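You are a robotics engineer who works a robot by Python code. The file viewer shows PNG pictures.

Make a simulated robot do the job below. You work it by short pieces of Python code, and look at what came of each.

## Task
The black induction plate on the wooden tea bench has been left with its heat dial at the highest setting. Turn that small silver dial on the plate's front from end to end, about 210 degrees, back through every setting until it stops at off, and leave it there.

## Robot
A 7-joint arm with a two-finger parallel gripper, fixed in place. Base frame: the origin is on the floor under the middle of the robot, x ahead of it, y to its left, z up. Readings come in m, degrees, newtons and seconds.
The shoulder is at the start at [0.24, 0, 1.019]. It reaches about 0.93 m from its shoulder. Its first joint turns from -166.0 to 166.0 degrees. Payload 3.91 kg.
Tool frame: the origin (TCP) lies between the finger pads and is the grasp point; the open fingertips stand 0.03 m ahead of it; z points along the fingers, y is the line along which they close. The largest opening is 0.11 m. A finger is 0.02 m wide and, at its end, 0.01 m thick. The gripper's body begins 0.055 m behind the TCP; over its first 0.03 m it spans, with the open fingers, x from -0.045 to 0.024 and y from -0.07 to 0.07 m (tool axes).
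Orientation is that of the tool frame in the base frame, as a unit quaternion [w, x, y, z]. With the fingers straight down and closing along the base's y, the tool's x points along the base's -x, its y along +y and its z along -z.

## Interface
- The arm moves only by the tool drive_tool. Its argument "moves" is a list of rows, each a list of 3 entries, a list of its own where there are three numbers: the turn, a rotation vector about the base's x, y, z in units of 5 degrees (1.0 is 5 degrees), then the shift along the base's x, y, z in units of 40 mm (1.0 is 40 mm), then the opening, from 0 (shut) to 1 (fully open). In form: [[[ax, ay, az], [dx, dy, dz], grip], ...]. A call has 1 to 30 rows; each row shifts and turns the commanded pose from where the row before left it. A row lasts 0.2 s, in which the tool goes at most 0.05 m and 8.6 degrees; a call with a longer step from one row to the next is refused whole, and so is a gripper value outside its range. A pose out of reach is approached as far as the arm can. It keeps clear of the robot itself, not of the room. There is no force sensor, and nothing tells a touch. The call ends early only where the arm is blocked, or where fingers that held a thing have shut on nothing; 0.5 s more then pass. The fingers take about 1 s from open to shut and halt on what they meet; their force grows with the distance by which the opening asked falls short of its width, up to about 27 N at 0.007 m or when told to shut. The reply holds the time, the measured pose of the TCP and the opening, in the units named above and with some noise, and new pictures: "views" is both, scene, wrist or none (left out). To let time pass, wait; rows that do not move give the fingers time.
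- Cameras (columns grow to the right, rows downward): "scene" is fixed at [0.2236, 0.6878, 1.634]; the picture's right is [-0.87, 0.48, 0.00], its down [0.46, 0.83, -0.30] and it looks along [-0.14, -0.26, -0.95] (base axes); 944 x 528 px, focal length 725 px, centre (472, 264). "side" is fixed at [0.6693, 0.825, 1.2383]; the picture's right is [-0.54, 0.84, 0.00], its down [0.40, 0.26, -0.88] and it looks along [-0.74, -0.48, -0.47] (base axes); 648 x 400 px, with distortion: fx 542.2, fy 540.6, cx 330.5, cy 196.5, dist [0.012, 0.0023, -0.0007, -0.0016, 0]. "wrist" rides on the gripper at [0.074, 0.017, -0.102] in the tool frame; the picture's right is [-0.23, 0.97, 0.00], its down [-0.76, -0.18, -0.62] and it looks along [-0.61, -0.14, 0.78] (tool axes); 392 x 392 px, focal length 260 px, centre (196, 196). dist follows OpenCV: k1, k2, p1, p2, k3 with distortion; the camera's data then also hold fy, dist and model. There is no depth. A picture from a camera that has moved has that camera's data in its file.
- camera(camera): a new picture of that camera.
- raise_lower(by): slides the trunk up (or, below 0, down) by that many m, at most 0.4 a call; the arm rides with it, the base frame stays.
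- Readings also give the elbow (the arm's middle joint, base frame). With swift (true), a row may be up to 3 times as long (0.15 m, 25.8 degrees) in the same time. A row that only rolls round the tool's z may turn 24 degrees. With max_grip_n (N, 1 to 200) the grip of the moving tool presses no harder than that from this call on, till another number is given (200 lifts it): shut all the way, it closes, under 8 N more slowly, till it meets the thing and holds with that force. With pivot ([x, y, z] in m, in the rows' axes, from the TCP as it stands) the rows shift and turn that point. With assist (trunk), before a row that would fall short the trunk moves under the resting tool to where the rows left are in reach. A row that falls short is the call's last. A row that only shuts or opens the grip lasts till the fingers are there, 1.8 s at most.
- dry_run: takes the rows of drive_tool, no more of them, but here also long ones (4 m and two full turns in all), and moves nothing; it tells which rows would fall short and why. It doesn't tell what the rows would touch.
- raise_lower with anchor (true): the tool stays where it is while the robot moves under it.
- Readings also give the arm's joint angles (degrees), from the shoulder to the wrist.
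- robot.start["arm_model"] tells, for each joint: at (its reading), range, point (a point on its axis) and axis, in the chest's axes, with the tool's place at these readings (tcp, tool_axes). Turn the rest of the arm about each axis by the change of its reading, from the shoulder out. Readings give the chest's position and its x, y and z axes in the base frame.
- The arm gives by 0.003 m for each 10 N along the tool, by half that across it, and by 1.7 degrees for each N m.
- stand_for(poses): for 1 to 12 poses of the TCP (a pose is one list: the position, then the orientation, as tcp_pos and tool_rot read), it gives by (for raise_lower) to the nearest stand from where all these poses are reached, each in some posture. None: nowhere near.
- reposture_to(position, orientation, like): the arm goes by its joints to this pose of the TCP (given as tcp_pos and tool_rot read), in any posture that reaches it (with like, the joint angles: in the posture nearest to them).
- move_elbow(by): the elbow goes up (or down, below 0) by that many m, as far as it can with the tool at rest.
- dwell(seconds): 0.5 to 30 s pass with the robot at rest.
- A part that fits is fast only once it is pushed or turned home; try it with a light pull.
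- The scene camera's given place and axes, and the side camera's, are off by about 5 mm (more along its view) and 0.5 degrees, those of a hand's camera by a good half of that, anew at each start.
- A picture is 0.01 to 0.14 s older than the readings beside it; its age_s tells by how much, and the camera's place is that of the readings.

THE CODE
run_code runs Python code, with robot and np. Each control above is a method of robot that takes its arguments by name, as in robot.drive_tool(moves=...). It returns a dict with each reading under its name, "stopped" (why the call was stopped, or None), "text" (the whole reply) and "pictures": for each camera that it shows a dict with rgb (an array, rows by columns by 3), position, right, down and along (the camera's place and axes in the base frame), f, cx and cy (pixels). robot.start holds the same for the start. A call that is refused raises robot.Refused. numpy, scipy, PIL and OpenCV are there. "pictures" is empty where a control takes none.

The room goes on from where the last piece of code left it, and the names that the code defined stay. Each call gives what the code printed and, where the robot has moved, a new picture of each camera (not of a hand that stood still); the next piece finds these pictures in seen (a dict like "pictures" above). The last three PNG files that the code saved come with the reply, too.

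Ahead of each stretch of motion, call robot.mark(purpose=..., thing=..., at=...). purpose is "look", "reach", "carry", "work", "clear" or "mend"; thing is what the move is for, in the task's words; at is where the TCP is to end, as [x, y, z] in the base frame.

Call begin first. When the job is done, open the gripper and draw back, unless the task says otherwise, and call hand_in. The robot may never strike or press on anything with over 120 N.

Request:
begin()

```text
The code runs in /workdir/runs/start0.
time_s: 0.0
tcp_pos: [-0.0717, 0.401, 1.0367]
tool_rot: [0.0, 0.001, 1.0, 0.0]
grip_width: 0.11
joint angles: [-79.2, 108.6, -74.9, 91.1, -70.5, 104.0, -4.7]
elbow: [0.2702, 0.3412, 1.1415]
trunk travel left (down, up): [-0.534, 0.148]
chest position: [0.1384, 0.001, 1.0192]
chest axes: [[1.0, -0.0002, 0.0], [0.0002, 1.0, 0.0], [0.0, 0.0, 1.0]]
at 0 s; pictures: scene, wrist, side
```

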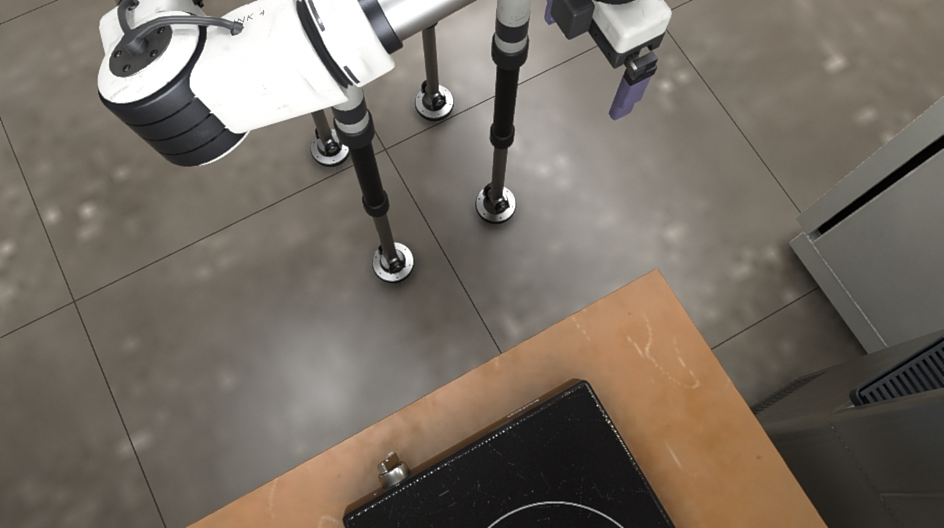

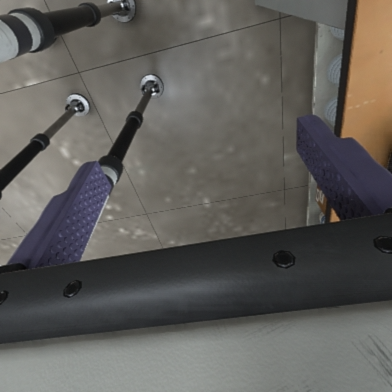

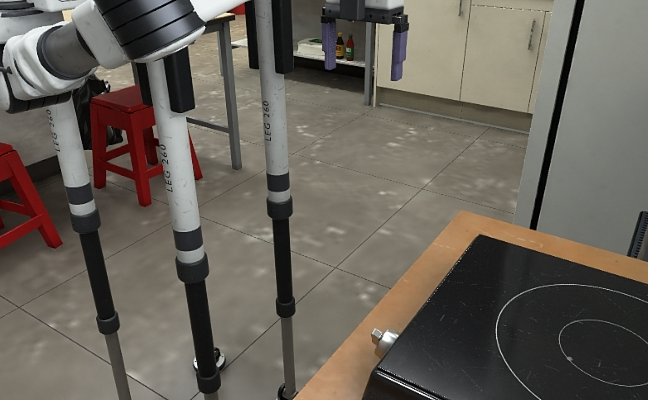

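```python
from PIL import Image
import cv2
S=robot.start
print({k:v for k,v in S.items() if k!='pictures'})
for n,p in S['pictures'].items():
    print(n,{k:v for k,v in p.items() if k!='rgb'})
def crop(p,x0,y0,x1,y1,s,name):
    im=Image.fromarray(p['rgb']).crop((x0,y0,x1,y1)).resize(((x1-x0)*s,(y1-y0)*s),Image.BICUBIC); im.save(name)
crop(S['pictures']['scene'],350,430,450,520,10,'a.png')
crop(S['pictures']['side'],350,305,430,385,12,'b.png')
```

```text
{'stopped': None, 'text': 'time_s: 0.0\ntcp_pos: [-0.0717, 0.401, 1.0367]\ntool_rot: [0.0, 0.001, 1.0, 0.0]\ngrip_width: 0.11\njoint angles: [-79.2, 108.6, -74.9, 91.1, -70.5, 104.0, -4.7]\nelbow: [0.2702, 0.3412, 1.1415]\ntrunk travel left (down, up): [-0.534, 0.148]\nchest position: [0.1384, 0.001, 1.0192]\nchest axes: [[1.0, -0.0002, 0.0], [0.0002, 1.0, 0.0], [0.0, 0.0, 1.0]]', 'time_s': 0.0, 'tcp_pos': [-0.0717, 0.401, 1.0367], 'tool_rot': [0.0, 0.001, 1.0, 0.0], 'grip_width': 0.11, 'joint angles': [-79.2, 108.6, -74.9, 91.1, -70.5, 104.0, -4.7], 'elbow': [0.2702, 0.3412, 1.1415], 'trunk travel left (down, up)': [-0.534, 0.148], 'chest position': [0.1384, 0.001, 1.0192], 'chest axes': [[1.0, -0.0002, 0.0], [0.0002, 1.0, 0.0], [0.0, 0.0, 1.0]], 'arm_model': {'at': [-79.18, 108.62, -74.86, 91.13, -70.48, 104.01, -4.74], 'range': [[-164.0, 164.0], [-66.0, 124.0], [-147.0, 147.0], [2.0, 147.0], [-164.0, 164.0], [-115.0, 115.0], [-172.0, 172.0]], 'point': [[0.1, 0.0, 0.1], [0.1, 0.0, 0.0], [0.1192, 0.1005, 0.0345], [0.13, 0.3386, 0.1237], [0.0242, 0.3808, 0.1629], [-0.2125, 0.4006, 0.222], [-0.2124, 0.4006, 0.152]], 'axis': [[0.0, 0.0, -1.0], [0.9822, -0.1877, 0.0], [0.1779, 0.9308, 0.3193], [0.1987, -0.3517, 0.9148], [-0.9671, 0.081, 0.2413], [-0.0834, -0.9965, 0.0002], [0.0008, -0.0002, -1.0]], 'slides': [False, False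, False, False, False, False, False], 'tcp': [-0.2123, 0.4006, 0.017], 'tool_axes': [[-1.0, 0.0007, -0.0008], [0.0007, 1.0, -0.0002], [0.0008, -0.0002, -1.0]]}}
scene {'position': array([0.2236, 0.6878, 1.634 ]), 'right': array([-0.8745,  0.485 ,  0.    ]), 'down': array([ 0.463 ,  0.8348, -0.298 ]), 'along': array([-0.1445, -0.2606, -0.9546]), 'f': 725.3, 'cx': 472.0, 'cy': 264.0, 'age_s': 0.036}
wrist {'position': array([-0.1467,  0.4173,  1.1393]), 'right': array([0.2304, 0.9731, 0.001 ]), 'down': array([ 0.7606, -0.1808,  0.6235]), 'along': array([ 0.6068, -0.143 , -0.7818]), 'f': 259.9, 'cx': 196.0, 'cy': 196.0, 'age_s': 0.03}
side {'position': array([0.6693, 0.825 , 1.2383]), 'right': array([-0.543 ,  0.8397,  0.    ]), 'down': array([ 0.397 ,  0.2567, -0.8812]), 'along': array([-0.74  , -0.4785, -0.4728]), 'f': 542.2, 'cx': 330.5, 'cy': 196.5, 'fy': 540.6, 'dist': array([ 0.012 ,  0.0023, -0.0007, -0.0016,  0.    ]), 'model': 'radial', 'age_s': 0.021}
at 0 s; pictures: a.png, b.png
```

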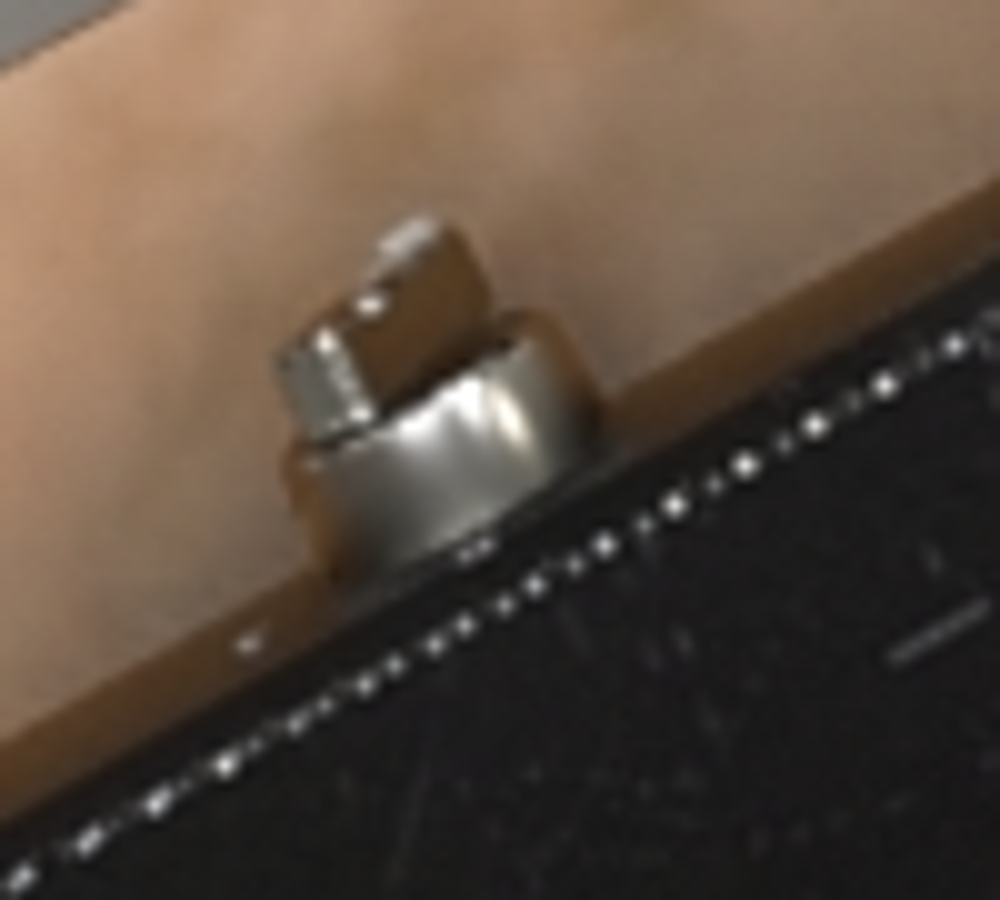

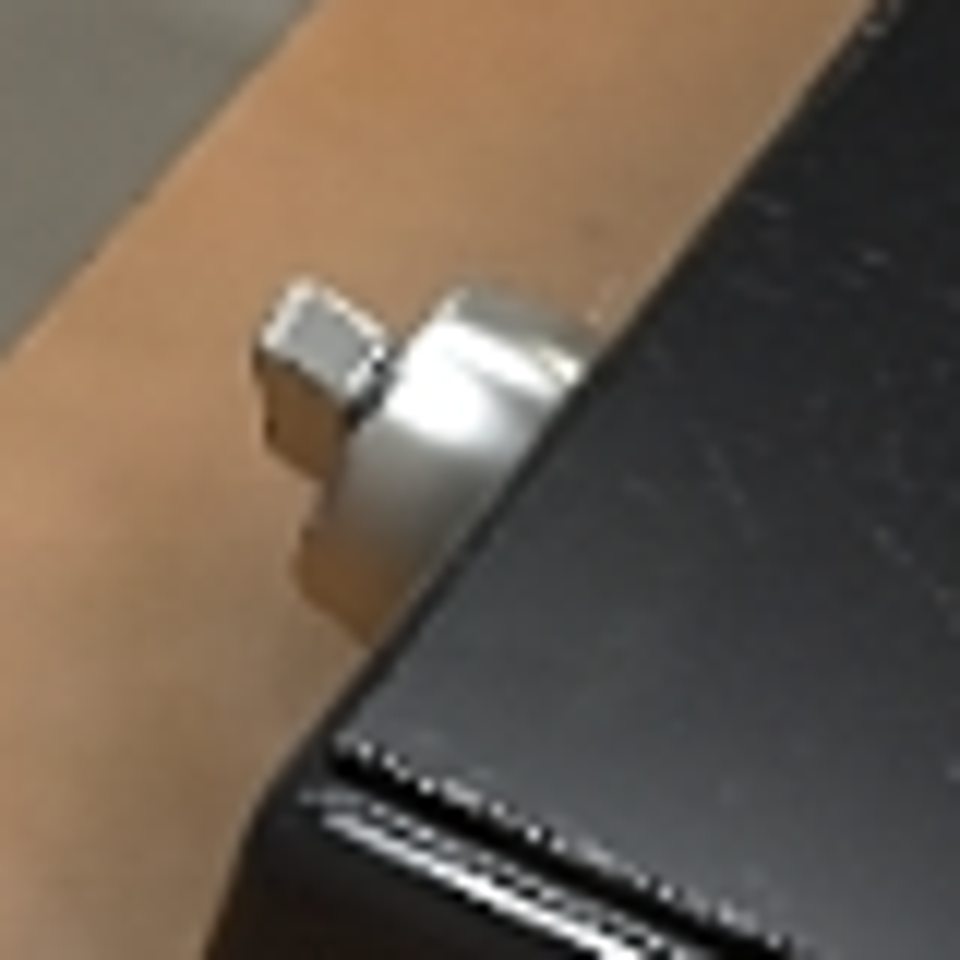

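```python
def ray(p,u,v):
    if 'dist' in p:
        K=np.array([[p['f'],0,p['cx']],[0,p['fy'],p['cy']],[0,0,1]])
        x,y=cv2.undistortPoints(np.array([[[u,v]]],float),K,np.array(p['dist']))[0,0]
    else: x,y=(u-p['cx'])/p['f'],(v-p['cy'])/p['f']
    d=x*np.array(p['right'])+y*np.array(p['down'])+np.array(p['along'])
    return np.array(p['position']),d/np.linalg.norm(d)
def tri(*rs):
    A=np.zeros((3,3));b=np.zeros(3)
    for o,d in rs:
        M=np.eye(3)-np.outer(d,d);A+=M;b+=M@o
    X=np.linalg.solve(A,b)
    return X,[float(np.linalg.norm(np.cross(X-o,d))) for o,d in rs]
def proj(p,X):
    d=np.array(X)-p['position'];z=d@p['along']
    x=d@p['right']/z;y=d@p['down']/z
    if 'dist' in p:
        k1,k2,p1,p2,k3=p['dist'];r=x*x+y*y;s=1+k1*r+k2*r*r
        x,y=x*s+2*p1*x*y+p2*(r+2*x*x),y*s+p1*(r+2*y*y)+2*p2*x*y
    return np.array([p['cx']+p['f']*x,p['cy']+p.get('fy',p['f'])*y])
def onz(p,u,v,z):
    o,d=ray(p,u,v);return o+d*(z-o[2])/d[2]
sc,sd=S['pictures']['scene'],S['pictures']['side']
np.set_printoptions(precision=4,suppress=True)
for n,a,b in [('bench corner',(657.5,268),(462,211)),('plate far',(585,381),(479.5,235)),('plate near',(345,518),(377.5,367)),('ridge top',(382.3,468.5),(376.8,333.2))]:
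    print(n,*tri(ray(sc,*a),ray(sd,*b)))
crop(sc,320,340,700,528,3,'a.png')
crop(sd,280,190,648,400,3,'b.png')
crop(sc,490,380,570,430,12,'c.png')
```

```text
bench corner [-0.0994  0.5786  0.7941] [0.0069578138968424685, 0.006957813896842589]
plate far [0.0626 0.6559 0.8597] [0.007244676730200105, 0.007244676730200022]
plate near [0.3443 0.6568 0.8675] [0.007987039921193026, 0.00798703992119281]
ridge top [0.292  0.6299 0.8541] [0.006455277885648887, 0.0064552778856489]
at 0 s; pictures: a.png, b.png, c.png
```

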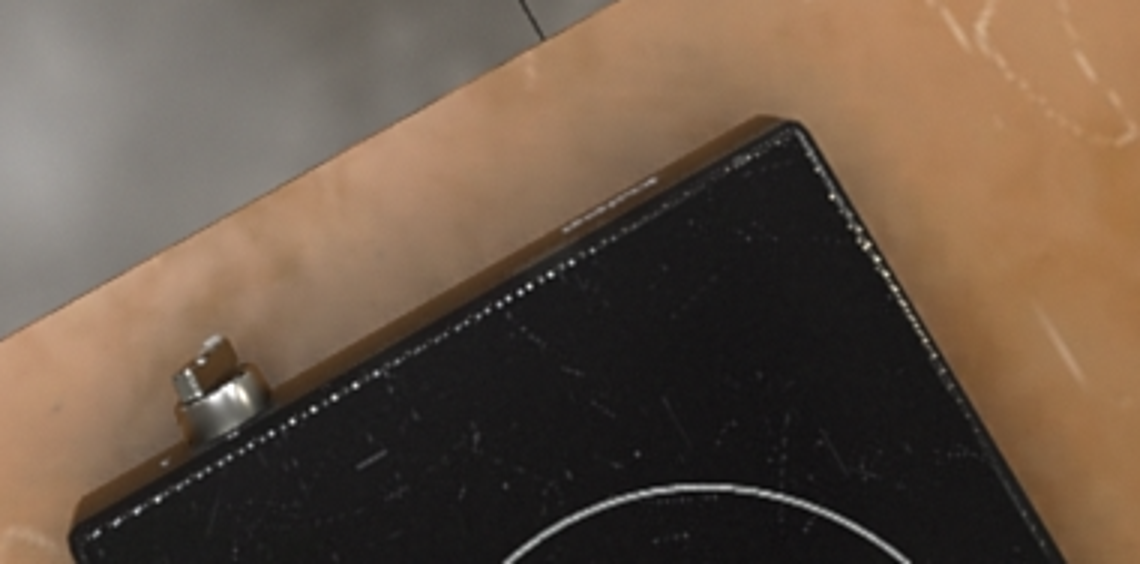

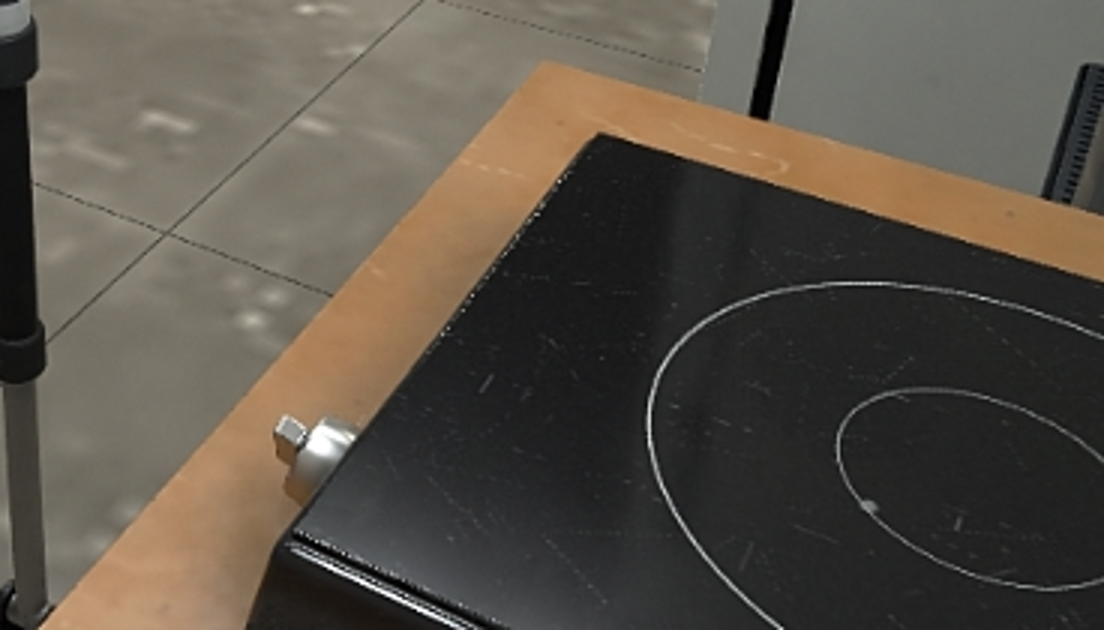

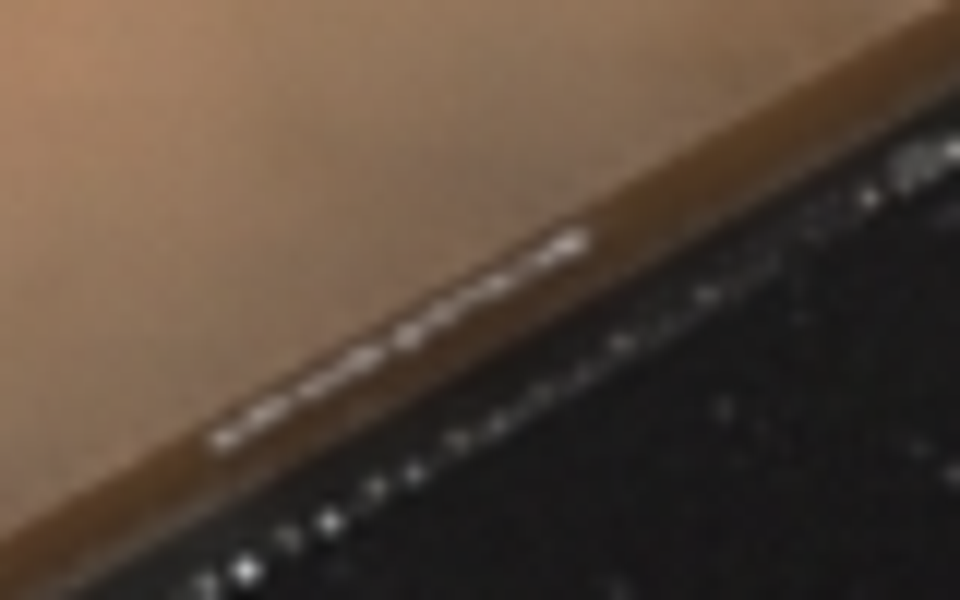

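```python
from scipy.spatial.transform import Rotation as Rot, Slerp
def q2R(q): return Rot.from_quat([q[1],q[2],q[3],q[0]])
def R2q(R):
    q=R.as_quat(); return [float(q[3]),float(q[0]),float(q[1]),float(q[2])]
def toolR(clock,tilt,yaw=0):
    # clock: direction of tool x, degrees clockwise from 12 seen from the front; tilt: fingers point down by this
    t=np.radians(tilt);c=np.radians(clock)
    z=np.array([0,np.cos(t),-np.sin(t)]);up=np.array([0,np.sin(t),np.cos(t)]);r=np.array([1.,0,0])
    x=np.cos(c)*up+np.sin(c)*r
    return Rot.from_euler('z',yaw,degrees=True)*Rot.from_matrix(np.c_[x,np.cross(z,x),z])
def row(p0,R0,p1,R1,g):
    return [list(map(float,(R1*R0.inv()).as_rotvec(degrees=True)/5)),list(map(float,(np.array(p1)-p0)/0.04)),float(g)]
p0=np.array(S['tcp_pos']);R0=q2R(S['tool_rot'])
for clock in (30,210):
    R1=toolR(clock,12);z=R1.as_matrix()[:,2]
    pg=np.array([0.283,0.632,0.838])-0.03*z; pp=pg-0.06*z
    rows=[row(p0,R0,pp,R1,0.4),row(pp,R1,pg,R1,0.4)]
    for i in range(11): rows.append([list(map(float,-z*4)),[0,0,0],0.4])
    r=robot.dry_run(moves=rows);print(clock,np.degrees((R1*R0.inv()).magnitude()),r['text'])
    r=robot.dry_run(moves=rows[:2]);print(r)
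```

```text
30 134.18484019767195 would fall short: row 1, 2, 3, 4, 5, 6, 7, 8, 9, 10, 11, 12, 13 (row 1: joint 5 at its end (1 is at the shoulder); short by 0.043 m and 14.0 degrees; another posture of the arm reaches the last pose; with assist the robot looks for a place from which the rows are in reach)
{'stopped': None, 'text': 'would fall short: row 1, 2 (row 1: joint 5 at its end (1 is at the shoulder); short by 0.043 m and 14.0 degrees; another posture of the arm reaches the last pose; with assist the robot looks for a place from which the rows are in reach)', 'would fall short': 'row 1, 2 (row 1: joint 5 at its end (1 is at the shoulder); short by 0.043 m and 14.0 degrees; another posture of the arm reaches the last pose; with assist the robot looks for a place from which the rows are in reach)', 'pictures': {}}
210 95.45781890894844 would fall short: row 1, 2, 3, 4, 5, 6, 7, 8, 9, 10, 11, 12, 13 (row 1: joint 2, 5 at its end (1 is at the shoulder); short by 0.058 m and 13.0 degrees; another posture of the arm reaches the last pose; with assist the robot looks for a place from which the rows are in reach)
{'stopped': None, 'text': 'would fall short: row 1, 2 (row 1: joint 2, 5 at its end (1 is at the shoulder); short by 0.058 m and 13.0 degrees; another posture of the arm reaches the last pose; with assist the robot looks for a place from which the rows are in reach)', 'would fall short': 'row 1, 2 (row 1: joint 2, 5 at its end (1 is at the shoulder); short by 0.058 m and 13.0 degrees; another posture of the arm reaches the last pose; with assist the robot looks for a place from which the rows are in reach)', 'pictures': {}}
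at 0 s; pictures: scene, wrist, side
```

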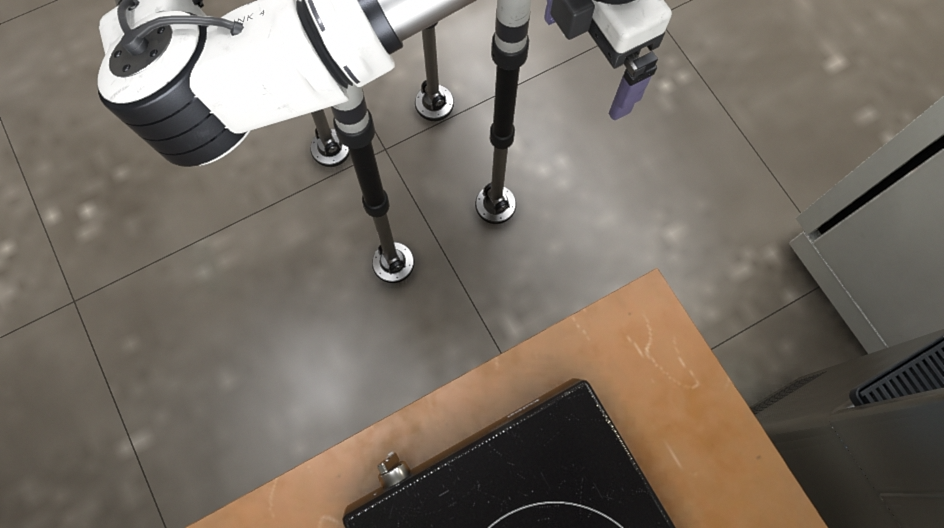

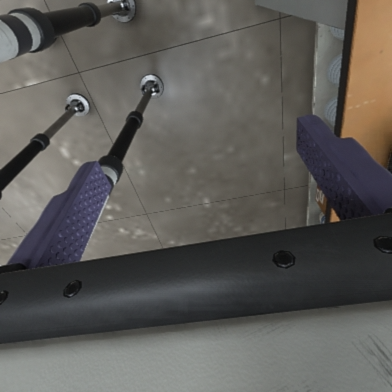

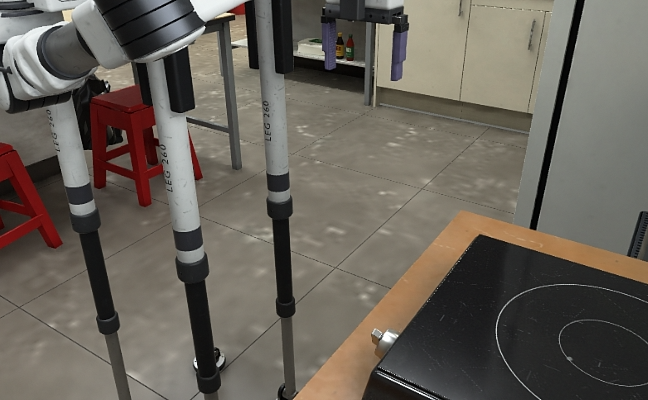

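```python
from scipy.optimize import least_squares
M=S['arm_model'];q0=np.array(M['at']);rng=np.array(M['range']);PT=np.array(M['point']);AX=np.array(M['axis']);AX/=np.linalg.norm(AX,axis=1)[:,None]
chest=np.array(S['chest position'])
def fk(q,ch=None):
    ch=chest if ch is None else ch
    R=np.eye(3);t=np.zeros(3);pts=[]
    for i in range(7):
        pts.append(R@PT[i]+t+ch)
        Ri=Rot.from_rotvec(AX[i]*np.radians(q[i]-q0[i])).as_matrix()
        t=t+R@(PT[i]-Ri@PT[i]);R=R@Ri
    return R@np.array(M['tcp'])+t+ch,Rot.from_matrix(R@np.array(M['tool_axes']).T),np.array(pts)
print(fk(q0)[0])
def ik(p,R,qi,w=0.002,qref=None,ch=None):
    qref=qi if qref is None else qref
    def f(q):
        a,B,_=fk(q,ch);return np.r_[(a-p)*100,(B*R.inv()).as_rotvec()*30,w*(q-qref)]
    s=least_squares(f,np.clip(qi,rng[:,0]+1.1,rng[:,1]-1.1),bounds=(rng[:,0]+1,rng[:,1]-1))
    return s.x,np.linalg.norm(s.fun[:6])
rs=np.random.RandomState(0)
for clock in (30,210):
    R1=toolR(clock,12);z=R1.as_matrix()[:,2]
    pg=np.array([0.283,0.632,0.838])-0.03*z; pp=pg-0.05*z
    sols=[]
    for k in range(40):
        q,e=ik(pp,R1,q0 if k==0 else rs.uniform(rng[:,0],rng[:,1]),qref=q0)
        if e<0.1 and not any(np.abs(q-s).max()<10 for s in sols): sols.append(q)
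    print(clock)
    for q in sorted(sols,key=lambda q:np.linalg.norm(q-q0)): print(q.round(0),round(np.linalg.norm(q-q0)),fk(q)[2][3])
```

```text
[-0.0739  0.4016  1.0362]
30
[ -28.  106. -121.  129.  -11.  -62.  -28.] 194 [0.5359 0.1908 1.0985]
[-136.  109.  123.  129.    2.  -74.   84.] 298 [0.0113 0.2643 1.119 ]
[ 25. -43. -89. 129.  11. -65. 158.] 311 [0.0322 0.1353 0.7541]
[ 163.  -19.  107.  129.    5.  -56. -135.] 397 [0.3494 0.0703 0.682 ]
210
[-11.  33. -86. 129.   2. -55.  62.] 216 [0.4278 0.0733 0.7196]
[-34.  10. -52. 129.   7. -57.  33.] 217 [0.2946 0.0727 0.6691]
[  32.  -19. -107.  129.   10.  -61.    4.] 254 [0.1497 0.0953 0.6814]
[136.  -9. 139. 129.   8. -57.  30.] 375 [0.2803 0.0739 0.6674]
at 0 s; pictures: none, as the robot has not moved
```

```python
R1=toolR(210,12);z=R1.as_matrix()[:,2]
pg=np.array([0.283,0.632,0.838])-0.03*z
for pp in (pg-0.08*z+[0,0,0.03],):
  for ref in ([-28,106,-121,129,-11,-62,152],[-20,80,-105,129,-5,-57,120],[-15,60,-98,129,-2,-56,95]):
    q,e=ik(pp,R1,np.array(ref,float));print(pp,q.round(1),e)
    for s in np.linspace(0,1,11):
        a,B,pts=fk(q0+(q-q0)*s);d=(pp-p0)/np.linalg.norm(pp-p0)
        print('  ',round(s,1),'tip',a+0.03*B.as_matrix()[:,2],'elbow',pts[3],'wrist',pts[5],'off',round(np.linalg.norm(np.cross(a-p0,d)),3))
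    print(proj(sc,pts[3]),proj(sd,pts[3]))
print([onz(sc,*u,0) for u in [(393,262),(495,203),(434,102),(329,148)]])
print([onz(sc,*u,0.794) for u in [(657.5,268),(187,527)]])
```

```text
[0.283  0.5244 0.8909] [ -23.6  111.4 -117.   135.7   -7.   -62.7  152. ] 0.00013920413524884257
   0.0 tip [-0.0739  0.4016  1.0062] elbow [0.2684 0.3396 1.1429] wrist [-0.0741  0.4016  1.2412] off 0.002
   0.1 tip [-0.0942  0.3969  0.9776] elbow [0.3006 0.3355 1.1421] wrist [-0.0464  0.4144  1.2071] off 0.034
   0.2 tip [-0.1106  0.3946  0.9595] elbow [0.3324 0.3283 1.1413] wrist [-0.0148  0.4247  1.172 ] off 0.056
   0.3 tip [-0.1206  0.4001  0.9511] elbow [0.3636 0.318  1.1405] wrist [0.0202 0.4314 1.1366] off 0.069
   0.4 tip [-0.1207  0.4173  0.95  ] elbow [0.3939 0.3046 1.1397] wrist [0.0581 0.4336 1.1016] off 0.074
   0.5 tip [-0.1058  0.4473  0.9518] elbow [0.4229 0.2882 1.1389] wrist [0.098  0.4303 1.0676] off 0.077
   0.6 tip [-0.0709  0.4869  0.9518] elbow [0.4503 0.269  1.1381] wrist [0.1387 0.4211 1.0353] off 0.082
   0.7 tip [-0.0124  0.5284  0.9457] elbow [0.4759 0.247  1.1373] wrist [0.1789 0.4056 1.0052] off 0.086
   0.8 tip [0.0698 0.5609 0.9314] elbow [0.4993 0.2224 1.1366] wrist [0.2173 0.3839 0.9779] off 0.08
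   0.9 tip [0.1714 0.5726 0.9097] elbow [0.5202 0.1954 1.136 ] wrist [0.2524 0.3564 0.9539] off 0.054
   1.0 tip [0.283  0.5537 0.8846] elbow [0.5384 0.1663 1.1354] wrist [0.2831 0.3239 0.9335] off 0.0
[-204.5053   83.4125] [-249.8013   39.8121]
[0.283  0.5244 0.8909] [ -13.5   83.9 -103.4  135.7   -2.9  -60.1  118.7] 0.0001092790291099426
   0.0 tip [-0.0739  0.4016  1.0062] elbow [0.2684 0.3396 1.1429] wrist [-0.0741  0.4016  1.2412] off 0.002
   0.1 tip [-0.0907  0.3968  0.9738] elbow [0.3082 0.3393 1.1265] wrist [-0.0354  0.4246  1.2005] off 0.036
   0.2 tip [-0.1054  0.3944  0.9591] elbow [0.3481 0.3336 1.1099] wrist [0.0063 0.4404 1.1607] off 0.055
   0.3 tip [-0.1139  0.4013  0.9602] elbow [0.3872 0.3223 1.093 ] wrist [0.0495 0.4486 1.1223] off 0.06
   0.4 tip [-0.1108  0.4221  0.9717] elbow [0.4247 0.3058 1.076 ] wrist [0.0928 0.4491 1.0859] off 0.056
   0.5 tip [-0.0905  0.4566  0.9859] elbow [0.4599 0.2842 1.0589] wrist [0.1346 0.4421 1.052 ] off 0.056
   0.6 tip [-0.0487  0.4997  0.9944] elbow [0.492  0.2579 1.0416] wrist [0.1736 0.4282 1.021 ] off 0.068
   0.7 tip [0.0152 0.5417 0.9902] elbow [0.5204 0.2275 1.0243] wrist [0.2087 0.4083 0.9933] off 0.081
   0.8 tip [0.0976 0.5713 0.9695] elbow [0.5444 0.1935 1.007 ] wrist [0.2389 0.3835 0.9693] off 0.079
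   0.9 tip [0.1905 0.5776 0.9327] elbow [0.5636 0.1566 0.9897] wrist [0.2638 0.3549 0.9493] off 0.053
   1.0 tip [0.283  0.5537 0.8846] elbow [0.5776 0.1176 0.9725] wrist [0.2831 0.3239 0.9335] off 0.0
[-111.248   149.6213] [-235.2183  212.8842]
[0.283  0.5244 0.8909] [ -9.8  62.9 -95.8 135.7   0.8 -59.7  94.2] 0.0001125513044201792
   0.0 tip [-0.0739  0.4016  1.0062] elbow [0.2684 0.3396 1.1429] wrist [-0.0741  0.4016  1.2412] off 0.002
   0.1 tip [-0.0907  0.3948  0.9695] elbow [0.3115 0.3422 1.1143] wrist [-0.03    0.4309  1.1937] off 0.04
   0.2 tip [-0.106   0.3907  0.9567] elbow [0.3548 0.3371 1.0851] wrist [0.0169 0.4496 1.1482] off 0.059
   0.3 tip [-0.114   0.3986  0.9645] elbow [0.3966 0.3243 1.0554] wrist [0.0643 0.458  1.1056] off 0.058
   0.4 tip [-0.1077  0.423   0.9848] elbow [0.4354 0.3043 1.0255] wrist [0.11   0.4567 1.0666] off 0.047
   0.5 tip [-0.0809  0.4624  1.0068] elbow [0.47   0.2779 0.9955] wrist [0.1523 0.4469 1.0318] off 0.051
   0.6 tip [-0.0307  0.5092  1.0193] elbow [0.4991 0.246  0.9657] wrist [0.1898 0.43   1.0018] off 0.072
   0.7 tip [0.0401 0.552  1.014 ] elbow [0.5219 0.2098 0.9362] wrist [0.2218 0.4077 0.9767] off 0.089
   0.8 tip [0.1237 0.5787 0.9876] elbow [0.5376 0.1708 0.9074] wrist [0.2479 0.3816 0.957 ] off 0.085
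   0.9 tip [0.2086 0.5805 0.9421] elbow [0.5459 0.1303 0.8793] wrist [0.2682 0.3532 0.9426] off 0.055
   1.0 tip [0.283  0.5537 0.8846] elbow [0.5467 0.09   0.8521] wrist [0.2831 0.3239 0.9335] off 0.0
[-13.3479 165.2265] [-154.3774  286.4329]
[array([0.137 , 0.1469, 0.    ]), array([-0.1476,  0.1333,  0.    ]), array([-0.1483, -0.1815,  0.    ]), array([ 0.1405, -0.1945,  0.    ])]
[array([-0.0976,  0.5719,  0.794 ]), array([0.5137, 0.5704, 0.794 ])]
at 0 s; pictures: none, as the robot has not moved
```

```python
pp=pg-0.07*z+np.array([0,0,0.015])
q,e=ik(pp,R1,np.array([-16,90,-106,133,-4,-60,125.]));print(pp,q,e)
robot.mark(purpose="reach",thing="silver heat dial",at=list(map(float,pp)))
r=robot.reposture_to(position=list(map(float,pp)),orientation=R2q(R1),like=list(map(float,q)));print(r['text'])
```

```text
[0.283  0.5342 0.8738] [ -16.1815   87.7127 -107.5932  133.1492   -6.4029  -59.6758  125.986 ] 6.249687845227817e-05
time_s: 4.2
tcp_pos: [0.2834, 0.5334, 0.8732]
tool_rot: [0.317, -0.389, 0.673, 0.544]
grip_width: 0.11
joint angles: [-14.9, 81.8, -105.2, 133.0, -5.6, -59.5, 119.0]
elbow: [0.5724, 0.1252, 0.9578]
trunk travel left (down, up): [-0.534, 0.148]
chest position: [0.1384, 0.001, 1.0192]
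chest axes: [[1.0, 0.0, 0.0], [0.0, 1.0, 0.0], [0.0, 0.0, 1.0]]
at 4 s; pictures: scene, wrist, side
```

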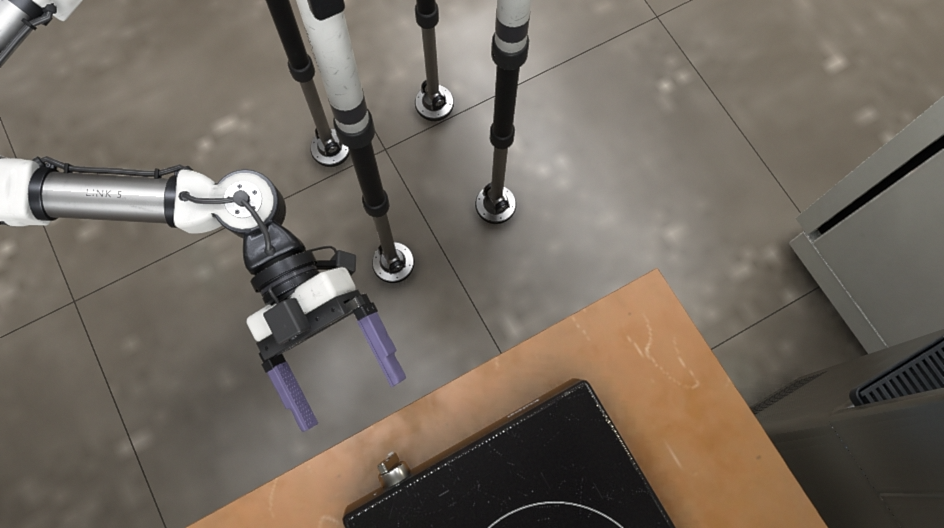

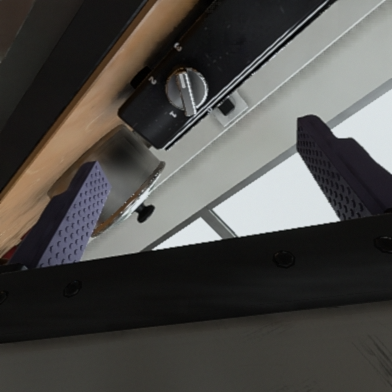

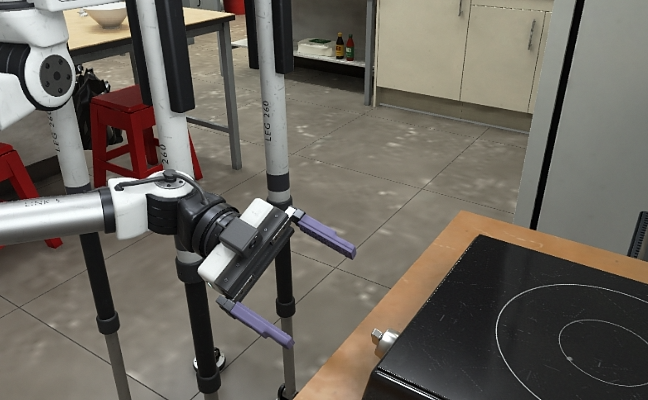

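```python
def avg(cam,n=6):
    ps=[robot.camera(camera=cam)['pictures'][cam] for _ in range(n)]
    p=dict(ps[0]);p['rgb']=np.mean([a['rgb'].astype(float) for a in ps],0).round().astype(np.uint8)
    for k in ('position','right','down','along'): p[k]=np.mean([a[k] for a in ps],0)
    return p
r1=r
w1=avg('wrist',4);sc1=avg('scene',3);sd1=avg('side',3)
print({k:v for k,v in w1.items() if k!='rgb'})
def gam(p,g=0.6):
    a=dict(p);a['rgb']=(255*(p['rgb']/255.)**g).astype(np.uint8);return a
crop(gam(w1),135,35,235,135,10,'a.png')
def rect(p,C,ex,ey,half,res,name=None):
    n=int(2*half/res);g=(np.arange(n)+0.5)*res-half
    X=C+g[None,:,None]*np.array(ex)-g[:,None,None]*np.array(ey)
    uv=proj(p,X.reshape(-1,3)).astype(np.float32)-0.5
    im=cv2.remap(p['rgb'],uv[0].reshape(n,n),uv[1].reshape(n,n),cv2.INTER_CUBIC)
    if name: Image.fromarray(im).save(name)
    return im
rect(gam(w1),np.array([0.283,0.648,0.835]),[1,0,0],[0,0,1],0.1,0.0002,'b.png');
```

```text
{'position': array([0.2313, 0.423 , 0.8407]), 'right': array([-0.7316,  0.1447,  0.6663]), 'down': array([ 0.5312, -0.4916,  0.69  ]), 'along': array([0.4274, 0.8587, 0.2828]), 'f': 259.9, 'cx': 196.0, 'cy': 196.0, 'age_s': 0.039}
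at 4 s; pictures: a.png, b.png
```

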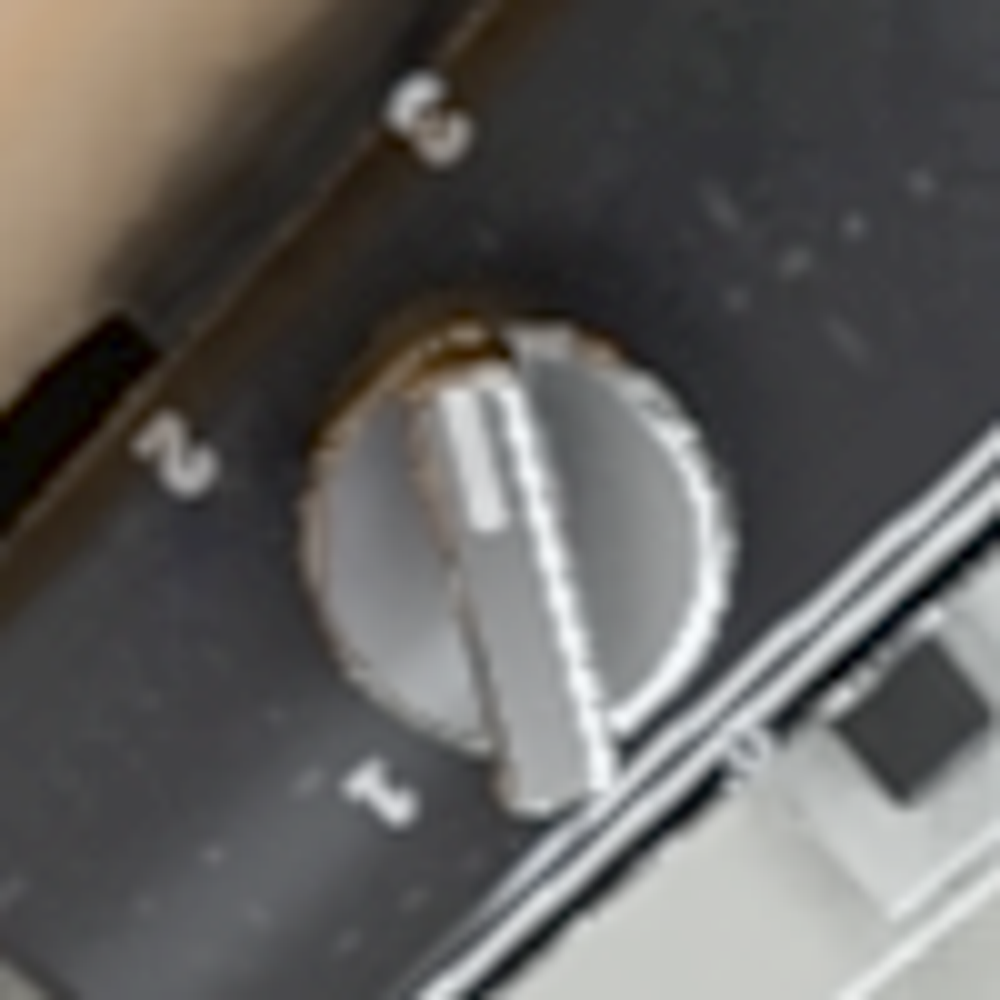

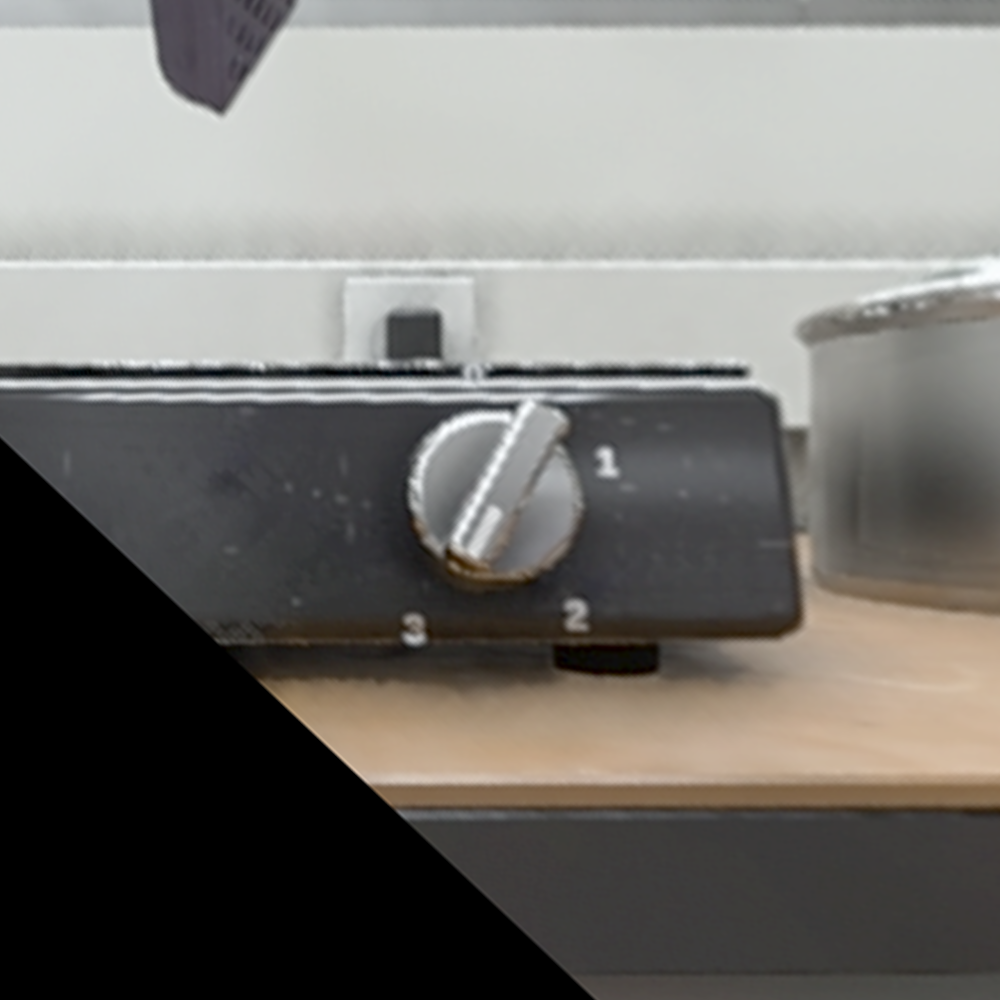

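```python
from PIL import ImageDraw
def cropm(p,x0,y0,x1,y1,s,name,pts=(),lines=()):
    im=Image.fromarray(p['rgb']).crop((x0,y0,x1,y1)).resize(((x1-x0)*s,(y1-y0)*s),Image.BICUBIC);d=ImageDraw.Draw(im)
    for X in pts:
        u,v=(proj(p,X)-[x0,y0])*s;d.ellipse([u-3,v-3,u+3,v+3],fill=(255,0,0))
    for L in lines:
        d.line([tuple((proj(p,X)-[x0,y0])*s) for X in L],fill=(0,255,0),width=1)
    if name: im.save(name)
    return im
P1=np.array(r1['tcp_pos']);RR1=q2R(r1['tool_rot'])
def tips(P,R,w): return [[P+R.apply([x,s*(w/2+y),0.03]) for x,y in [(-.01,0),(.01,0),(.01,.01),(-.01,.01),(-.01,0)]] for s in(1,-1)]
cropm(gam(sc1,.8),270,340,430,500,7,'a.png',lines=tips(P1,RR1,.11))
cropm(gam(sd1,.8),250,220,410,370,7,'b.png',lines=tips(P1,RR1,.11))
cropm(gam(w1,.7),40,60,360,240,4,'c.png',lines=tips(P1,RR1,.11));
```

```text
at 4 s; pictures: a.png, b.png, c.png
```

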